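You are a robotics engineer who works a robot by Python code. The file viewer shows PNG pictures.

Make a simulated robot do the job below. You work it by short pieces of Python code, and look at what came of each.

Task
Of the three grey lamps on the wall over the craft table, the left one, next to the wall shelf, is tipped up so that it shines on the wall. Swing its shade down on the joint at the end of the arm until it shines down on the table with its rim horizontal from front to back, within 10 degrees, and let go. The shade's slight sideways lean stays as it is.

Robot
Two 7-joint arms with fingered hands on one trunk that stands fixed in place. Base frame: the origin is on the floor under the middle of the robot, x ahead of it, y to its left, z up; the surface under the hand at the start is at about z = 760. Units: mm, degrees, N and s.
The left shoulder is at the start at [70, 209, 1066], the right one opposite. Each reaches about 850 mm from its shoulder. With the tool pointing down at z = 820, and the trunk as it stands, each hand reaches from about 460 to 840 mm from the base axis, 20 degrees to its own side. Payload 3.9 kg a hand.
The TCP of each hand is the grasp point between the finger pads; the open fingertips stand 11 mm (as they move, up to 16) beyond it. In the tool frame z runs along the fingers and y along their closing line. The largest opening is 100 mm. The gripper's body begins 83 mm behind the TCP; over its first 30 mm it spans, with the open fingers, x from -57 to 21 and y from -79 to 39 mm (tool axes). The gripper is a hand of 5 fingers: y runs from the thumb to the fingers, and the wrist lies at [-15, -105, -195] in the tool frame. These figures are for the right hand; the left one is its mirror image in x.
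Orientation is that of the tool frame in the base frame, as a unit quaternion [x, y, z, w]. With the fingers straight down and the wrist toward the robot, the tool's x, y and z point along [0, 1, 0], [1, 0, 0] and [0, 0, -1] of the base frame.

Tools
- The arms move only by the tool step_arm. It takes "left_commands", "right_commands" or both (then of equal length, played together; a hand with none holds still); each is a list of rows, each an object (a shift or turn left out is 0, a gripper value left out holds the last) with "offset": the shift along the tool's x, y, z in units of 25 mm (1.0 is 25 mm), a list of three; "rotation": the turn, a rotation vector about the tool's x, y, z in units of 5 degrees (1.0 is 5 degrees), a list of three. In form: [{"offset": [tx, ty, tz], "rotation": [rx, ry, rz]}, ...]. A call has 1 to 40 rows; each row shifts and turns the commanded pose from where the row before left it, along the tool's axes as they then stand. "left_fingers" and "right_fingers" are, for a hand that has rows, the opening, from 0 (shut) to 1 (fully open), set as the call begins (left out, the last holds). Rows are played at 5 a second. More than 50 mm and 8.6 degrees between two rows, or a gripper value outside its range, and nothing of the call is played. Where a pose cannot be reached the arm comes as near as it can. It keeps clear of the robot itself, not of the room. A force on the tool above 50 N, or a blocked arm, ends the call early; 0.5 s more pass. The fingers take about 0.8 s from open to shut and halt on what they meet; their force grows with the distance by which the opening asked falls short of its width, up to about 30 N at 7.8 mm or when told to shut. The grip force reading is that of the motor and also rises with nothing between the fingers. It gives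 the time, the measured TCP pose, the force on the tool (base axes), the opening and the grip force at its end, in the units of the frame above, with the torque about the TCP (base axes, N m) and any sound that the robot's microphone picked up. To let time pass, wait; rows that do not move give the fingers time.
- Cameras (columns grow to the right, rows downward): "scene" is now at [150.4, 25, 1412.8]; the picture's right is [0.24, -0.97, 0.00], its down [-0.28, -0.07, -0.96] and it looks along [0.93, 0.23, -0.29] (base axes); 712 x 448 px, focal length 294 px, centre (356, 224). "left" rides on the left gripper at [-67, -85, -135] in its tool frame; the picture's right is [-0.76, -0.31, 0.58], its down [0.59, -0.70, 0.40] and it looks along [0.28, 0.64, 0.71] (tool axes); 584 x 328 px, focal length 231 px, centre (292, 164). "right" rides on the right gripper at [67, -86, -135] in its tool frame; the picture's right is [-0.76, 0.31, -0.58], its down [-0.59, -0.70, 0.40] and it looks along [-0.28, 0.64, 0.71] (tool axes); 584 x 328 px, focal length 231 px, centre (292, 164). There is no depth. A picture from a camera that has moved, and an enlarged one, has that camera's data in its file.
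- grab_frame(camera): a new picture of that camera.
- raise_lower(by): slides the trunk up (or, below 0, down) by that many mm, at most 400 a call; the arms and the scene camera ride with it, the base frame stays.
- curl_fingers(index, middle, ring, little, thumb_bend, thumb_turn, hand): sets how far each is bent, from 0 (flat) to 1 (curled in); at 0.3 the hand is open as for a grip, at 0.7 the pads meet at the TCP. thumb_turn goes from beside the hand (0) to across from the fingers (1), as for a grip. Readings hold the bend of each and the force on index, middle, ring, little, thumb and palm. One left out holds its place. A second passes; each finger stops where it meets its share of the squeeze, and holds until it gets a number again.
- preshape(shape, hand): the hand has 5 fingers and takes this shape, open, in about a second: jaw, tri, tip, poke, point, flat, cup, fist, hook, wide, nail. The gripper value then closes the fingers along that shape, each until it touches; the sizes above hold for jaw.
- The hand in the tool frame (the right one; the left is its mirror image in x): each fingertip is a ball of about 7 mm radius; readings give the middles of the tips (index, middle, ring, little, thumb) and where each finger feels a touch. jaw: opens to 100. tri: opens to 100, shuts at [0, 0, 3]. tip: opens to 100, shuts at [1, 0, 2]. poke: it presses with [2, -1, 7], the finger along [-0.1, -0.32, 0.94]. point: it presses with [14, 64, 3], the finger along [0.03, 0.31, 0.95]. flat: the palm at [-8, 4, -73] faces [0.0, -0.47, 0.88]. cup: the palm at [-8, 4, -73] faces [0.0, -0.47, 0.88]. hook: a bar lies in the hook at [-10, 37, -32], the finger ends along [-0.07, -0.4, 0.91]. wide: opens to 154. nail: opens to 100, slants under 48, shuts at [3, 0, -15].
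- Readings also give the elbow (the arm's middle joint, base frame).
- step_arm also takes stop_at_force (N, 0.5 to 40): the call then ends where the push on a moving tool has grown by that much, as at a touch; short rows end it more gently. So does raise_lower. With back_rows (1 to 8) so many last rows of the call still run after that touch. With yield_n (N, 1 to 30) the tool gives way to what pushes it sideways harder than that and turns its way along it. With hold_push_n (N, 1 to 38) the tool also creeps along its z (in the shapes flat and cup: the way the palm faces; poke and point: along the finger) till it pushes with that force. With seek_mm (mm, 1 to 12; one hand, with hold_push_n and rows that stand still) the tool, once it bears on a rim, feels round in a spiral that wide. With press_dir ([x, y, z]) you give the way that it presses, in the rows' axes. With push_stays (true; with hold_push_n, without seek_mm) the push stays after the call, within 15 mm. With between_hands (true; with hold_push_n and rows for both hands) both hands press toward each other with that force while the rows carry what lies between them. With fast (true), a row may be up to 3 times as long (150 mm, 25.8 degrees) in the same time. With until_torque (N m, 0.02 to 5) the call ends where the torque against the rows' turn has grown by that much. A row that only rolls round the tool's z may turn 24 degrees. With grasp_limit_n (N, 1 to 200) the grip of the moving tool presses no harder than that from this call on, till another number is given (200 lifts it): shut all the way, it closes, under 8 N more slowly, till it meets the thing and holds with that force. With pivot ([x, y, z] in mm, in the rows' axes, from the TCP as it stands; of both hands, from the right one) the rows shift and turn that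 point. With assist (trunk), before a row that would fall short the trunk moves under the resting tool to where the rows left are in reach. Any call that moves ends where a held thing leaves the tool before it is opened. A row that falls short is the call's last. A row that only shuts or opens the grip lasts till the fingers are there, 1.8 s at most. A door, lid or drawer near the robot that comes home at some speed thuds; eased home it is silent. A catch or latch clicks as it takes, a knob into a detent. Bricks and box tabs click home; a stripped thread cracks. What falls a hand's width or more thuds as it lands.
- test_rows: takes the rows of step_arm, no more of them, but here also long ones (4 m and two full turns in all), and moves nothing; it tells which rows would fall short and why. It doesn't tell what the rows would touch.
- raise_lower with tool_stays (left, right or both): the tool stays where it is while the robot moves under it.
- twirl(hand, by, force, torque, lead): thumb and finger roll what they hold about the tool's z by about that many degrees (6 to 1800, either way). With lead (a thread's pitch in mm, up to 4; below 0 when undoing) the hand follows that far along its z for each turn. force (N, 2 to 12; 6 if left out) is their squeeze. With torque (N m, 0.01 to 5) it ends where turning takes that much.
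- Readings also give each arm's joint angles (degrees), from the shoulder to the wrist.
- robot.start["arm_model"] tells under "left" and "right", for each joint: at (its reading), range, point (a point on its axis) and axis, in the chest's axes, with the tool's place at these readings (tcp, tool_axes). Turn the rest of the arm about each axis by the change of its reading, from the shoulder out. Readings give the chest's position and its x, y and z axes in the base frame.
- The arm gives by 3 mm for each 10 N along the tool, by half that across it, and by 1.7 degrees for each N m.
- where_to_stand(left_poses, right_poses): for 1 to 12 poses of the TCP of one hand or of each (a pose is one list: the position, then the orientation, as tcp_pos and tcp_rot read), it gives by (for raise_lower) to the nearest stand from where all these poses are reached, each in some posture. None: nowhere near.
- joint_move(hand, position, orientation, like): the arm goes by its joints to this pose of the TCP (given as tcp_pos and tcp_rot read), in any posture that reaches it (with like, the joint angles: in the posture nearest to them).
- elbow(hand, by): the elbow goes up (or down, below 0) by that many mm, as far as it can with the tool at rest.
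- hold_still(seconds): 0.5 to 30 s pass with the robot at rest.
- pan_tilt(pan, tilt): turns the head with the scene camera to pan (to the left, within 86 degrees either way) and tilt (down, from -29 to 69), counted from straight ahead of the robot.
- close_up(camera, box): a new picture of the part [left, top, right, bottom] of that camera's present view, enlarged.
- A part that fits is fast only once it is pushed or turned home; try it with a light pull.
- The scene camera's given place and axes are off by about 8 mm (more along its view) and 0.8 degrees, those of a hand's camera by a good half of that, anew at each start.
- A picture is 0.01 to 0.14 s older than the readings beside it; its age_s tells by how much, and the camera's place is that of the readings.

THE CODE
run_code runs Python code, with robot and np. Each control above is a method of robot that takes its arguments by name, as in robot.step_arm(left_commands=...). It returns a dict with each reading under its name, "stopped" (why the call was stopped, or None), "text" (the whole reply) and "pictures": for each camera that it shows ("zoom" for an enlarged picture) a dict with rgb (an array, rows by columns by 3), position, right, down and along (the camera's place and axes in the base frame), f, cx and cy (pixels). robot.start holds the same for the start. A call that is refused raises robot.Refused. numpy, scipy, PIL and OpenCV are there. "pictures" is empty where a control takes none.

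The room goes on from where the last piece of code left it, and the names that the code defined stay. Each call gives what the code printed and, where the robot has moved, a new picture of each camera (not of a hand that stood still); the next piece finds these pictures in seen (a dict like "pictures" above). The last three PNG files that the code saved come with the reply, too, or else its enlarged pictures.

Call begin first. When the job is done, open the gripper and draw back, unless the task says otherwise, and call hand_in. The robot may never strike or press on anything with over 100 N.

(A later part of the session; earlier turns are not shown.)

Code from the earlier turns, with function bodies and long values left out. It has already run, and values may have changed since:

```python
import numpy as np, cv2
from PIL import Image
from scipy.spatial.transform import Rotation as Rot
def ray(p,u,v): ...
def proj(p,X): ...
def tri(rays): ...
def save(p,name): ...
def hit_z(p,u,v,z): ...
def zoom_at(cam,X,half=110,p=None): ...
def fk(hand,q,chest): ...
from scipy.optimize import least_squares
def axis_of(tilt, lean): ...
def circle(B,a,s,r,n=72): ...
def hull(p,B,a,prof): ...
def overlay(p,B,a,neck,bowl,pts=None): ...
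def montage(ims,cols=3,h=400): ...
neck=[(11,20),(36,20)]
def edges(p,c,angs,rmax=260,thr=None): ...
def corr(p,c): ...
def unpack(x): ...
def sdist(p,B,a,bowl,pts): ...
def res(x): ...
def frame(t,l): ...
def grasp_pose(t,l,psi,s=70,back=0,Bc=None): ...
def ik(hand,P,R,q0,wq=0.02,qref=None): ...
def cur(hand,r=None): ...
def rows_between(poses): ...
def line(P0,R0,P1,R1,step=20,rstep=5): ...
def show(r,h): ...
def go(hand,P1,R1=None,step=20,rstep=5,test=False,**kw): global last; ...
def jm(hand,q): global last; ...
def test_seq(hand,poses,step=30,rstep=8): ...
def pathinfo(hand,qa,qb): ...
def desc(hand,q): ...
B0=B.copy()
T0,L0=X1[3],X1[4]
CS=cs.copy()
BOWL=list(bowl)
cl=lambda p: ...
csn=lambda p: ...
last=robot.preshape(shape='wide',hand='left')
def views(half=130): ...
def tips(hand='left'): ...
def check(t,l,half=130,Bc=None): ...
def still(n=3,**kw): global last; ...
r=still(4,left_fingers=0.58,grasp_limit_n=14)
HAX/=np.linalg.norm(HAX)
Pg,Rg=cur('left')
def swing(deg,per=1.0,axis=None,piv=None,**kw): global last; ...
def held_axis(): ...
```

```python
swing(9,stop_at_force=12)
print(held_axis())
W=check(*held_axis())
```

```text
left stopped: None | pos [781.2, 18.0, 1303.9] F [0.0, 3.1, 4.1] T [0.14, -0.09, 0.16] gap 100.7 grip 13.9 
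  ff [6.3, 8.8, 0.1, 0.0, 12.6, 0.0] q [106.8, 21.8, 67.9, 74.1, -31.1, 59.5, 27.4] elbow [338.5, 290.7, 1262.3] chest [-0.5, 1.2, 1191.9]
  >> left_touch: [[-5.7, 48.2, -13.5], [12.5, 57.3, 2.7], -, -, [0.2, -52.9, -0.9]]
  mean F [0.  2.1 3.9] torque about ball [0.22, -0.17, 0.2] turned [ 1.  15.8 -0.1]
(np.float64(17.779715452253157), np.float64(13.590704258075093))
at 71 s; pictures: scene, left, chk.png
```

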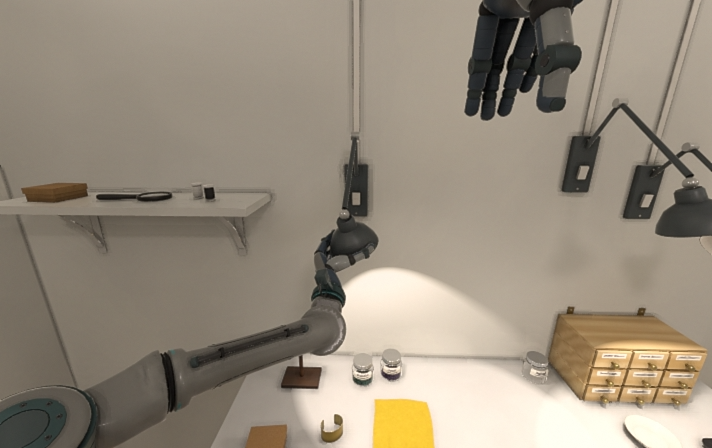

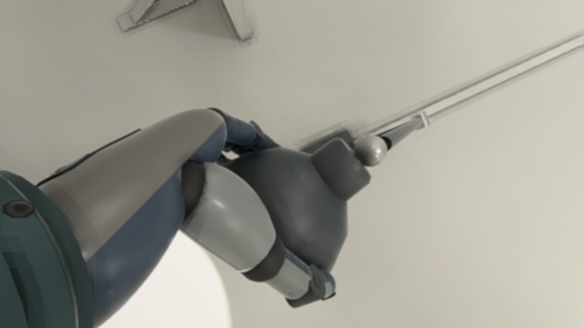

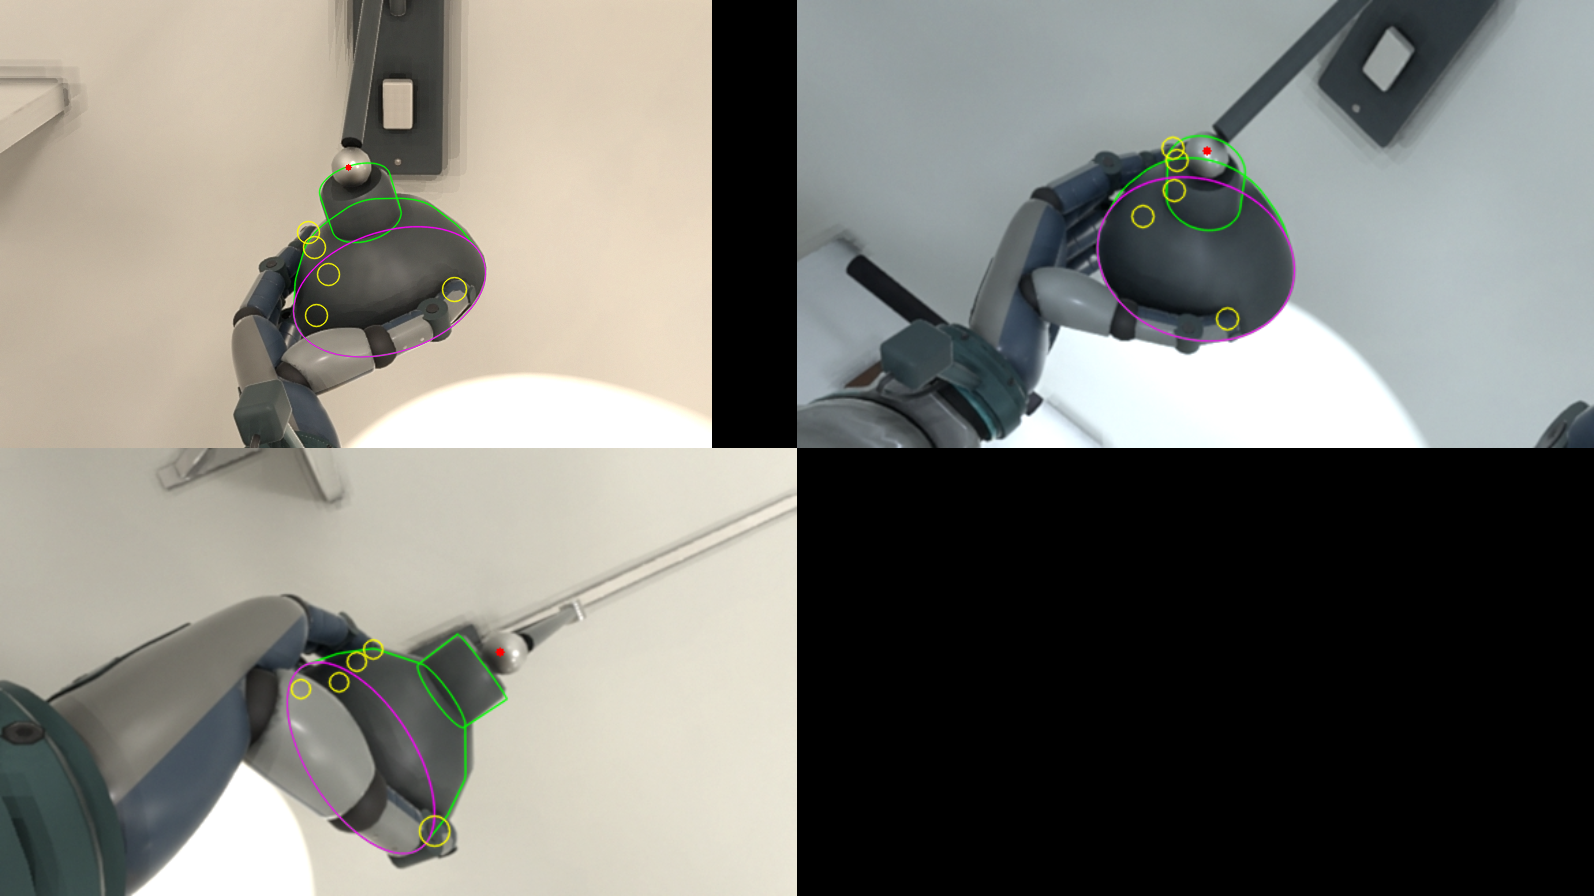

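```python
swing(9,stop_at_force=10)
print(held_axis())
if last['stopped'] is None and np.linalg.norm(last['left_ft_force'])<10:
    swing(9.3,stop_at_force=10)
    print(held_axis())
W=check(*held_axis())
```

```text
left stopped: None | pos [773.7, 16.7, 1301.0] F [3.0, 2.3, 4.1] T [0.2, -0.18, -0.01] gap 100.8 grip 14.4 
  ff [6.1, 9.9, 0.0, 0.1, 12.0, 0.0] q [111.5, 24.6, 67.9, 80.2, -15.3, 57.0, 18.3] elbow [328.6, 303.3, 1279.2] chest [-0.3, 1.1, 1189.6]
  >> left_touch: [[-4.8, 48.5, -13.0], [10.5, 56.3, 2.9], -, -, [1.4, -51.8, -0.2]]
  mean F [1.5 3.6 4.4] torque about ball [0.37, -0.34, 0.06] turned [ 1.5 24.7 -0.2]
(np.float64(8.851191562276409), np.float64(13.057497202383507))
left stopped: None | pos [761.6, 19.5, 1301.0] F [3.0, 3.5, 5.4] T [0.15, -0.09, 0.01] gap 99.6 grip 14.1 
  ff [5.2, 9.7, 0.0, 0.0, 10.8, 0.0] q [116.6, 26.4, 67.6, 84.3, 2.4, 55.2, 8.7] elbow [317.1, 311.4, 1300.1] chest [-0.2, 1.2, 1189.6]
  >> left_touch: [[-5.0, 46.6, -12.7], [11.7, 56.4, 3.1], -, -, [-0.3, -52.4, 0.1]]
  mean F [3.  3.8 5.1] torque about ball [0.34, -0.3, 0.05] turned [ 1.2 33.9 -0.3]
(np.float64(-0.35265631862849167), np.float64(13.327764202924818))
at 77 s; pictures: scene, left, chk.png
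```

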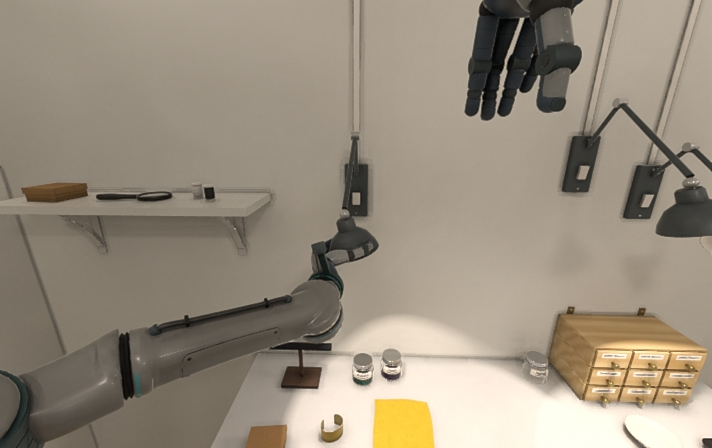

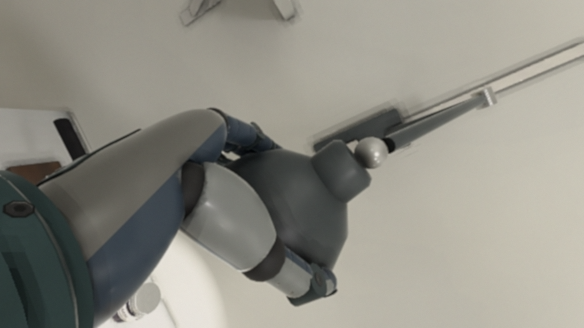

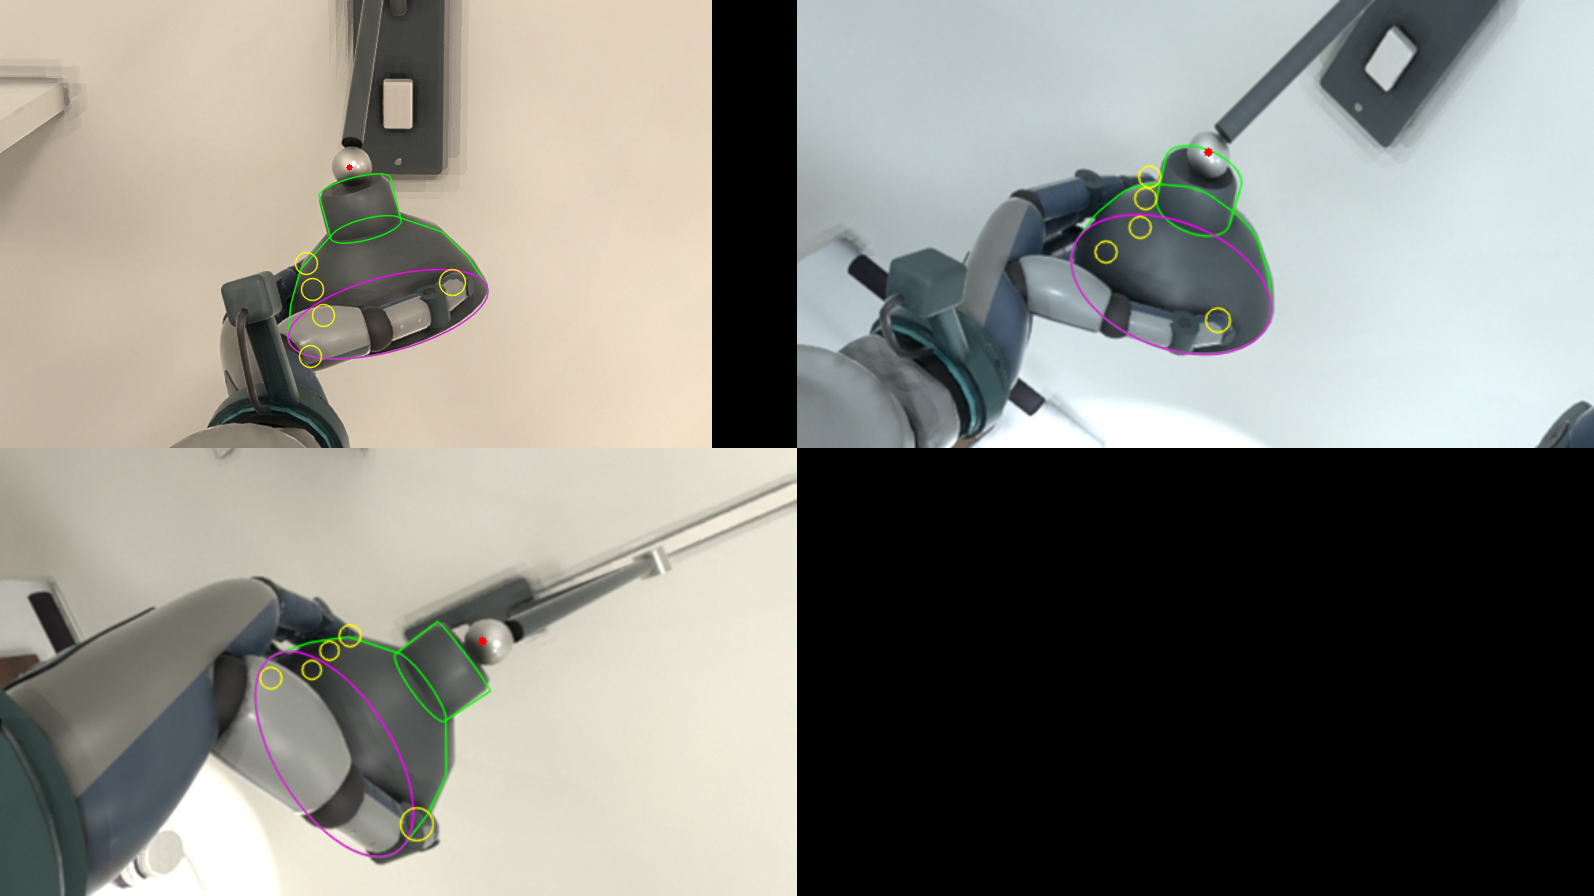

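```python
TL=held_axis()
for g in (0.70,0.78,0.88,1.0):
    r=still(4,left_fingers=g); print('  mean',r.get('left_mean force'))
W=check(*TL)
```

```text
left stopped: None | pos [761.1, 18.9, 1300.9] F [0.1, 0.8, 0.0] T [-0.02, 0.01, 0.02] gap 108.9 grip 0.0 
  ff [0.1, 0.7, 0.0, 0.1, 0.0, 0.1] q [116.7, 26.5, 67.5, 84.3, 2.4, 55.3, 8.7] elbow [318.2, 312.4, 1301.2] chest [-0.3, -0.1, 1191.4]
  >> left_touch: [-, [11.7, 55.5, 2.5], -, -, -]
  tips [[-6.2, 57.9, -2.6], [11.0, 62.0, 1.7], [26.8, 61.2, -2.2], [43.4, 57.6, -22.8], [-0.2, -62.6, 1.2]]
  mean [0.35, 0.93, 0.62]
left stopped: None | pos [761.1, 18.7, 1300.9] F [0.4, -0.1, 0.4] T [-0.02, 0.01, 0.0] gap 120.7 grip 0.0 
  ff [0.0, 0.0, 0.0, 0.0, 0.0, 0.0] q [116.6, 26.5, 67.5, 84.3, 2.4, 55.2, 8.7] elbow [318.2, 312.4, 1301.2] chest [-0.3, -0.2, 1191.4]
  tips [[-5.7, 64.5, -6.3], [11.2, 66.9, -1.4], [27.3, 66.7, -6.0], [42.3, 62.2, -27.6], [0.1, -67.7, -2.0]]
  mean [-0.1, 0.19, 0.09]
left stopped: None | pos [761.2, 18.8, 1300.8] F [-0.1, 0.2, 0.2] T [-0.03, -0.02, 0.01] gap 135.2 grip 0.1 
  ff [0.1, 0.1, 0.1, 0.1, 0.1, 0.0] q [116.6, 26.5, 67.5, 84.3, 2.4, 55.2, 8.8] elbow [318.2, 312.4, 1301.2] chest [-0.3, -0.2, 1191.4]
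  tips [[-5.2, 72.9, -12.1], [11.3, 74.7, -7.7], [27.0, 75.0, -12.3], [44.7, 68.7, -32.9], [-0.4, -77.4, -7.7]]
  mean [-0.12, 0.1, 0.05]
left stopped: None | pos [761.2, 18.8, 1300.8] F [0.1, -1.2, 0.2] T [-0.03, 0.02, -0.04] gap 152.9 grip 0.0 
  ff [0.0, 0.1, 0.0, 0.0, 0.0, 0.1] q [116.6, 26.5, 67.5, 84.3, 2.4, 55.2, 8.8] elbow [318.2, 312.4, 1301.2] chest [-0.3, -0.2, 1191.4]
  tips [[-6.2, 82.1, -20.4], [11.0, 83.7, -15.6], [27.6, 83.4, -19.6], [48.0, 76.4, -42.9], [0.3, -84.5, -13.9]]
  mean [-0.02, 0.17, -0.07]
at 84 s; pictures: scene, left, chk.png
```

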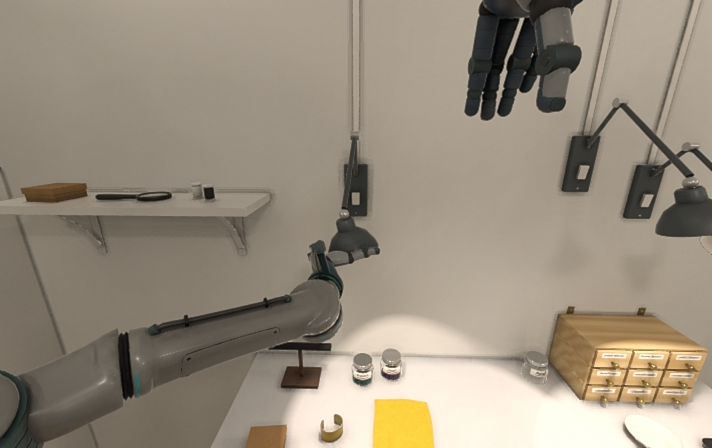

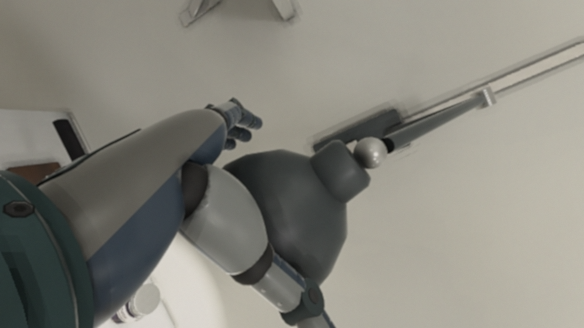

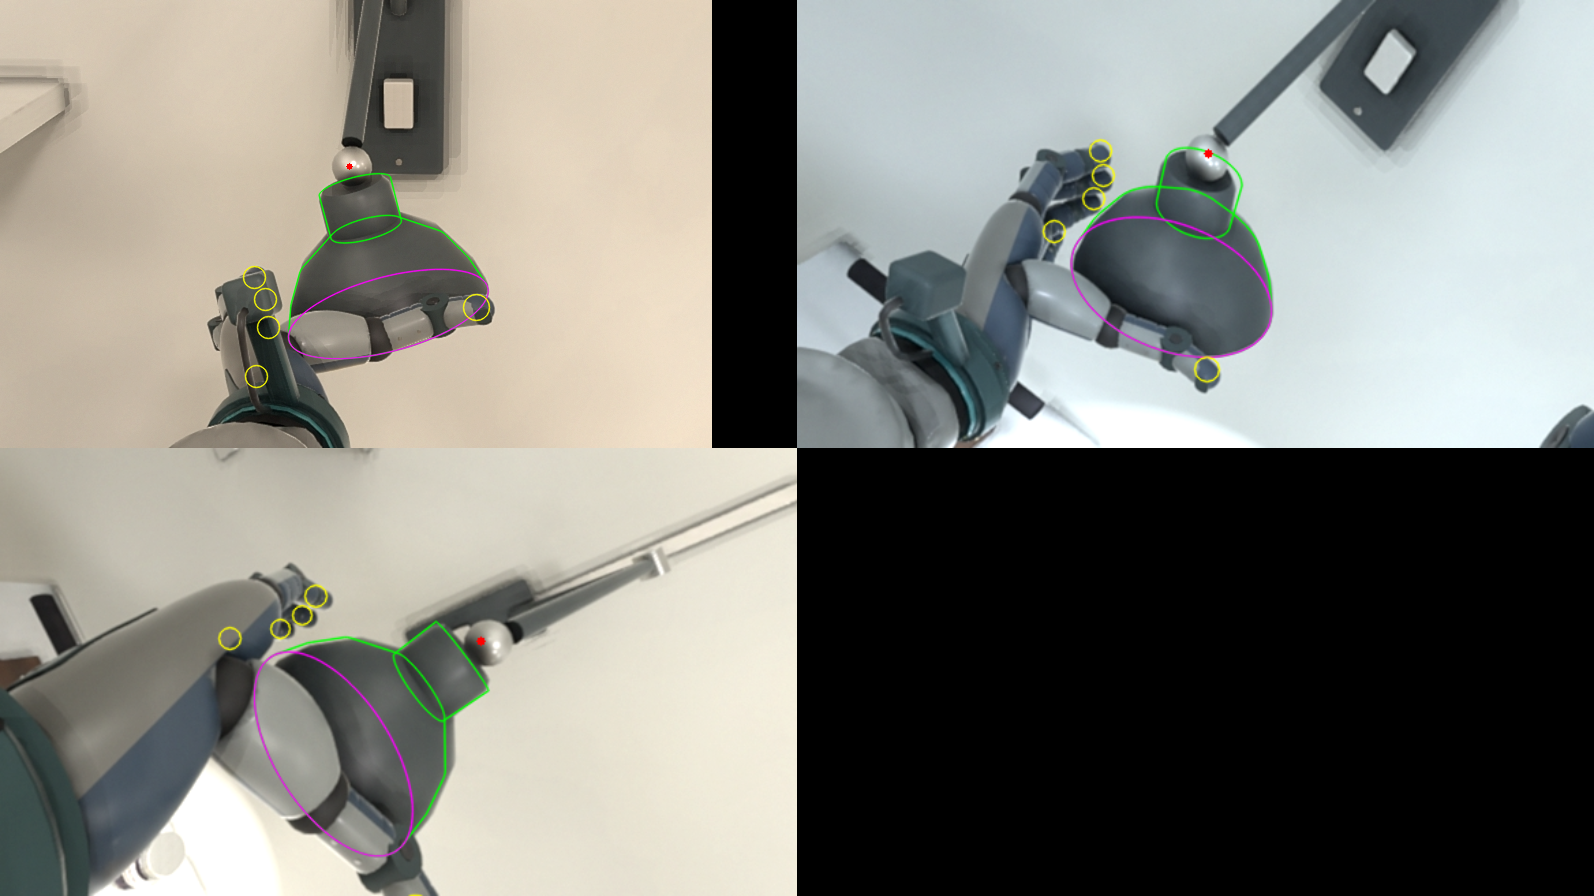

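```python
P,R=cur('left')
go('left',P-R[:,2]*60,R,step=6,stop_at_force=3)
go('left',P-R[:,2]*150,R,step=15)
N={}
N['l1']=zoom_at('left',[761,15,1320],90)
Rside=Rot.from_euler('z',-8,degrees=True).as_matrix()@R
go('left',[690,260,1240],Rside,test=True)
go('left',[690,260,1240],Rside)
N['l2']=zoom_at('left',[761,15,1320],90)
N['r1']=zoom_at('right',[761,15,1320],90)
N['s1']=zoom_at('scene',[761,15,1320],90)
Image.fromarray(montage([overlay(corr(N[k],CS[{'s':0,'r':1,'l':2}[k[0]]]),B0,axis_of(0,L0),neck,BOWL) for k in N],cols=2,h=448)).save('chk.png')
```

```text
left stopped: None | pos [715.4, 54.6, 1290.4] F [-0.1, 0.4, 0.2] T [0.03, 0.0, 0.03] gap 152.9 grip 0.0 
  ff [0.0, 0.0, 0.0, 0.0, 0.1, 0.0] q [120.4, 37.6, 65.1, 99.8, -1.0, 59.1, 9.1] elbow [287.8, 362.9, 1305.4] chest [-0.4, -0.2, 1191.4]
left stopped: None | pos [648.9, 115.5, 1278.0] F [0.5, -0.6, 0.2] T [-0.02, -0.02, 0.0] gap 152.9 grip 0.0 
  ff [0.0, 0.0, 0.0, 0.1, 0.0, 0.0] q [125.8, 55.0, 61.1, 118.8, -6.0, 62.4, 7.6] elbow [231.4, 430.4, 1287.9] chest [-0.6, 0.2, 1191.4]
every row is in reach
left fingertips at the last pose, as now bent (base frame): [[741.0, 330.0, 1229.0], [745.0, 324.0, 1212.0], [742.0, 323.0, 1196.0], [720.0, 331.0, 1175.0], [618.0, 220.0, 1252.0]]
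left stopped: None | pos [690.8, 262.3, 1240.8] F [-0.4, -1.0, 1.1] T [-0.02, 0.01, -0.01] gap 152.9 grip 0.0 
  ff [0.0, 0.1, 0.0, 0.0, 0.1, 0.0] q [118.3, 72.2, 61.2, 103.6, -11.1, 19.4, 22.5] elbow [174.3, 472.7, 1232.4] chest [-0.3, -0.4, 1191.4]
at 90 s; pictures: scene, left, chk.png
```

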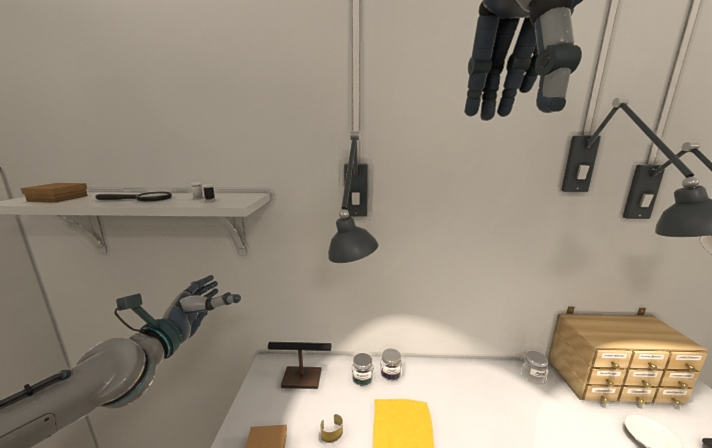

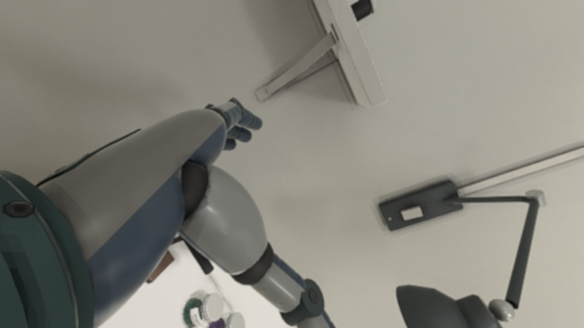

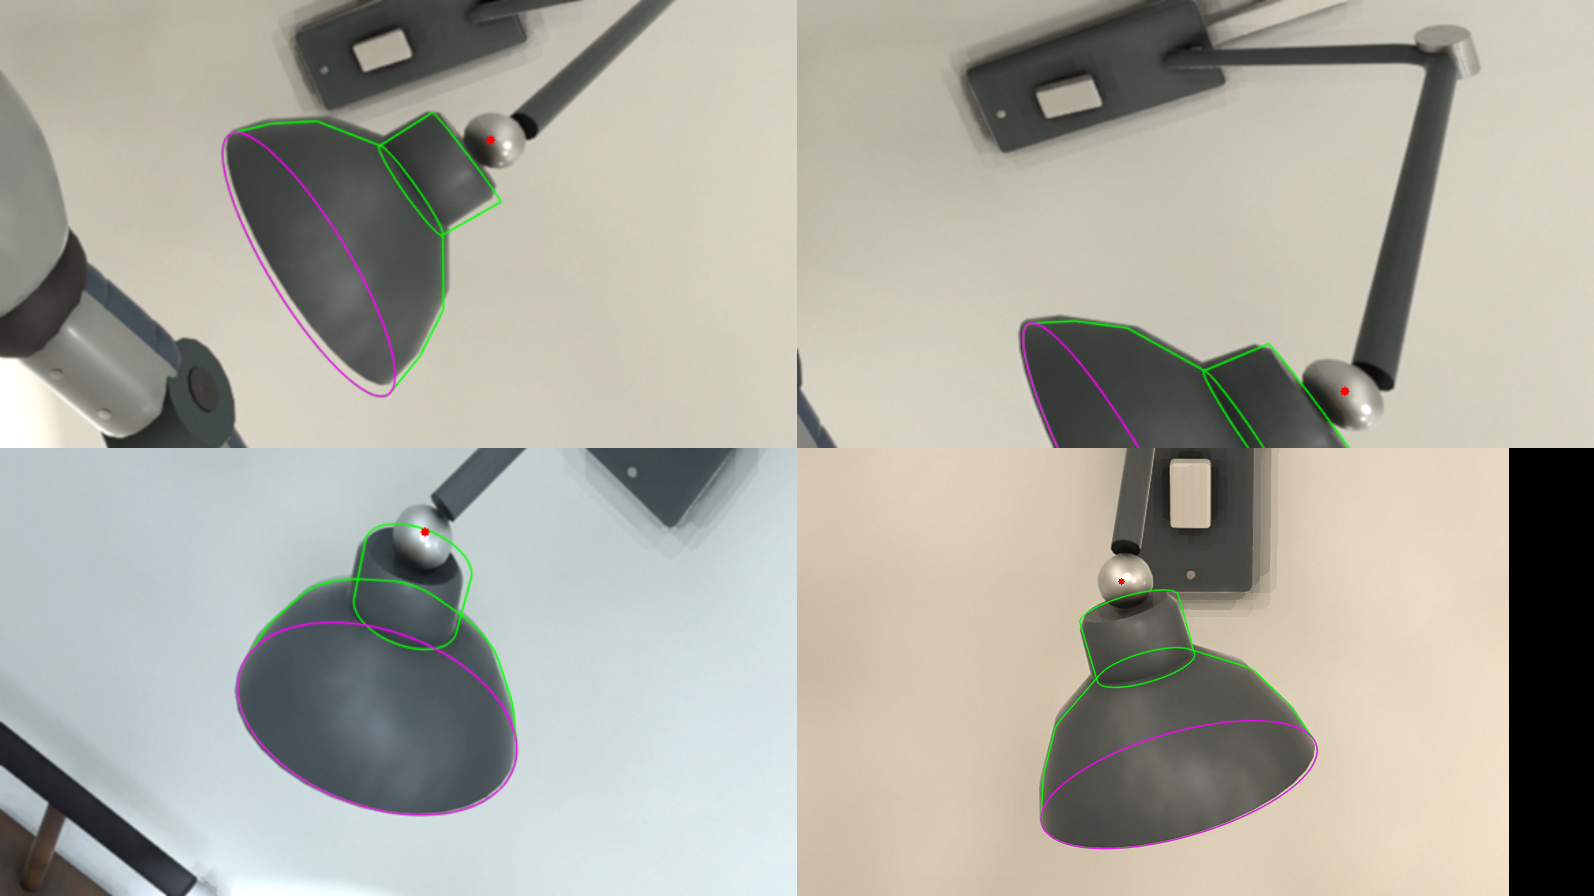

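```python
go('left',[600,260,1320],cur('left')[1])
N['l3']=zoom_at('left',[761,15,1320],90)
last=robot.raise_lower(by=-250); print(last['stopped'],last['left_tcp_pos'],last['left_elbow'])
last=robot.pan_tilt(pan=0,tilt=0)
N['s2']=zoom_at('scene',[761,15,1320],90)
print(N['s2']['position'])
last=robot.raise_lower(by=125); print(last['stopped'])
last=robot.hold_still(seconds=5)
last=robot.pan_tilt(pan=0,tilt=20)
N['s3']=zoom_at('scene',[761,15,1320],90)
def cp(k): return corr(N[k],CS[{'s':0,'r':1,'l':2}[k[0]]])
NE={}
a0=axis_of(0,L0)
keys=['l1','r1','s1','s2','s3']
for k in keys:
    p=cp(k); c=proj(p,B0+a0*66); b=proj(p,B0); an=np.degrees(np.arctan2(*(b-c)[::-1]))
    pts=edges(N[k],c,np.arange(an+55,an+305,4),thr=5)
    d=sdist(p,B0,a0,BOWL,pts); NE[k]=pts[np.abs(d)<14]
def res2(x):
    o=[]
    for k in keys: o+=list(sdist(cp(k),x[:3],axis_of(x[3],x[4]),BOWL,NE[k])/2)
    return np.array(o)
f=least_squares(res2,np.r_[B0,0,L0],loss='soft_l1'); print('ball, tilt, lean (ball free)',f.x,np.std(f.fun),'start',B0,T0,L0)
g=least_squares(lambda x:res2(np.r_[B0,x]),[0,L0],loss='soft_l1'); print('tilt, lean (ball fixed)',g.x,np.std(g.fun))
Image.fromarray(montage([overlay(cp(k),f.x[:3],axis_of(*f.x[3:]),neck,BOWL,NE[k]) for k in keys],cols=3,h=380)).save('chk.png')
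```

```text
left stopped: None | pos [602.9, 262.3, 1318.5] F [0.2, -0.3, 1.0] T [0.01, 0.0, 0.05] gap 152.9 grip 0.1 
  ff [0.0, 0.0, 0.0, 0.1, 0.0, 0.0] q [151.9, 86.5, 44.3, 120.1, 31.9, 27.0, -24.0] elbow [106.3, 498.5, 1214.6] chest [-0.1, -0.2, 1191.4]
None [603.5, 261.8, 1069.4] [105.0, 497.0, 963.0]
[ 150.5    0.2 1317.7]
None
ball, tilt, lean (ball free) [ 759.3   32.9 1369.     1.6   14.1] 1.1270110722814564 start [ 760.6   32.5 1368.3] 33.750872913530344 14.400946917529984
tilt, lean (ball fixed) [ 0.8 14. ] 1.2138209797911454
at 106 s; pictures: scene, right, left
```

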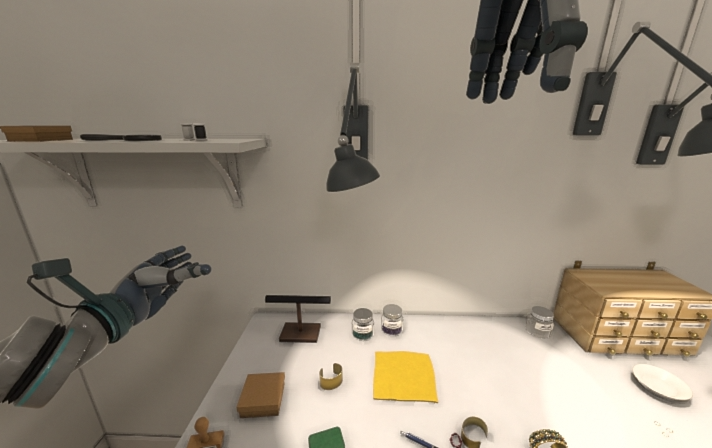

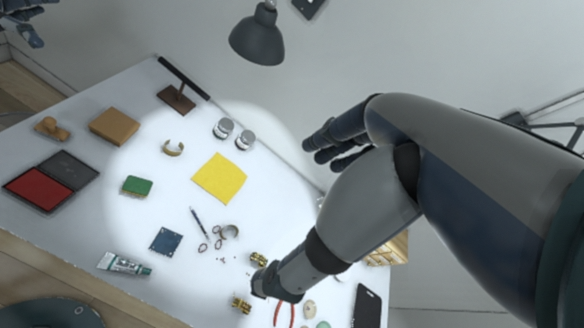

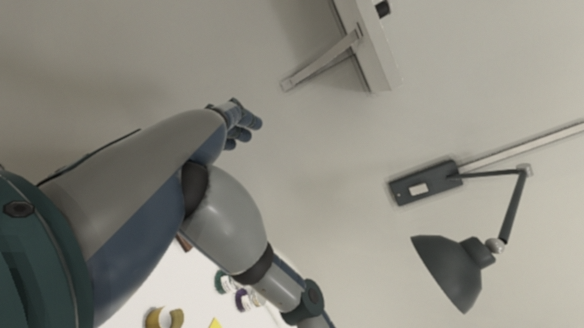

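View /workdir/runs/start0/chk.png

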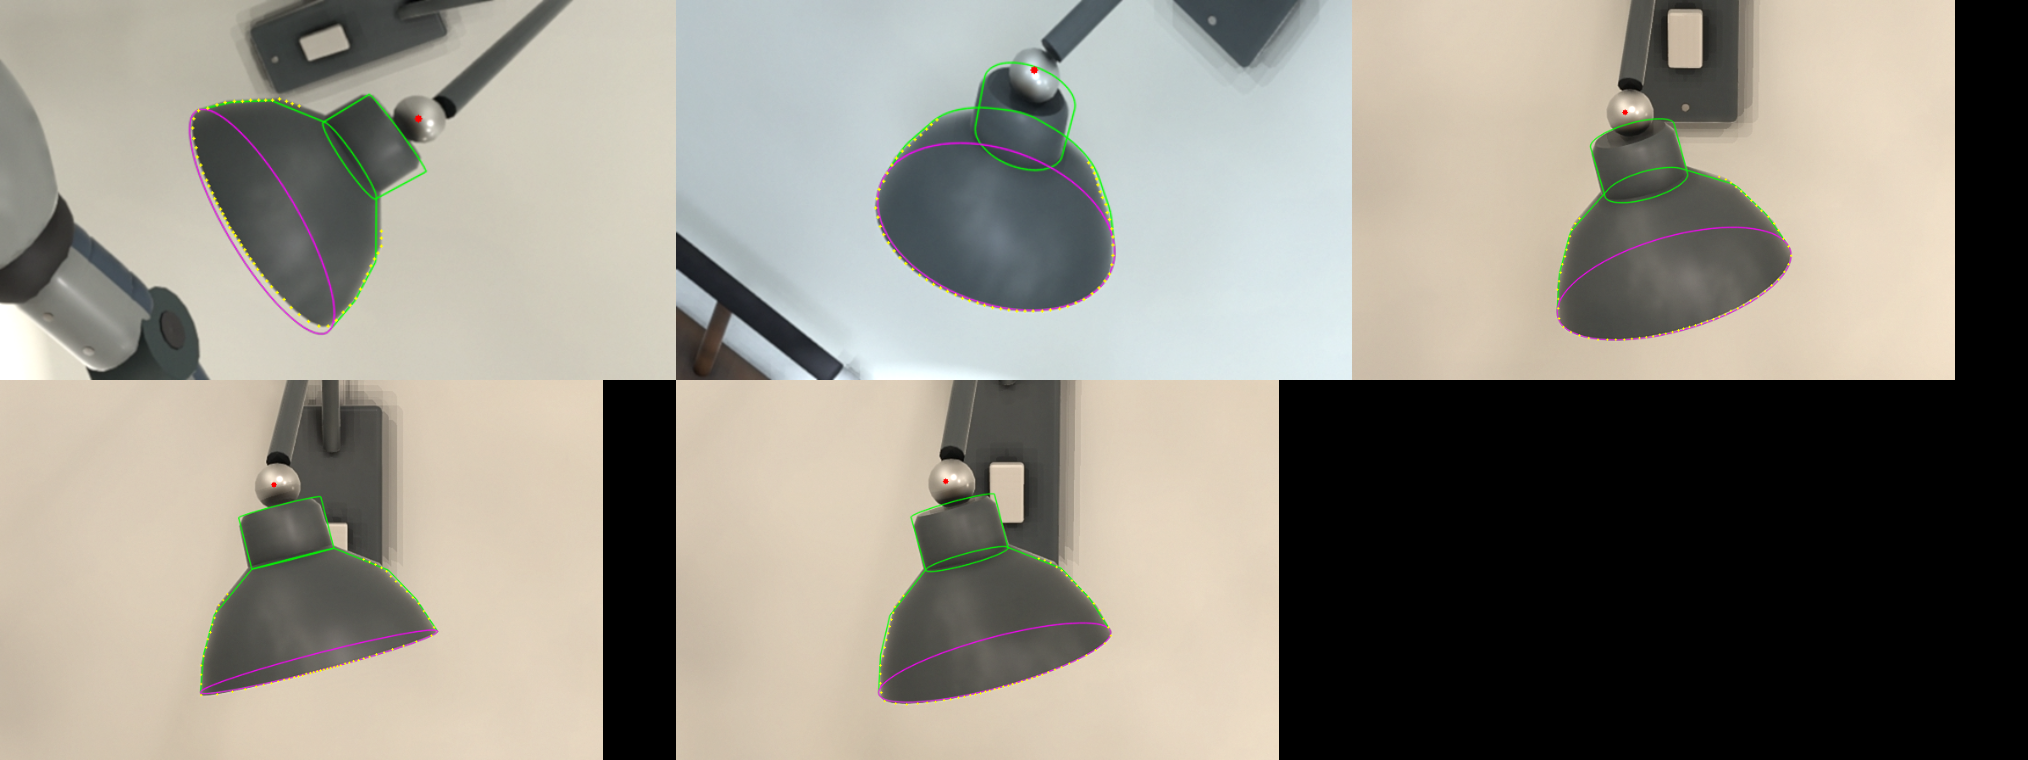

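Request:
hand_in()

```text
Handed in.
```

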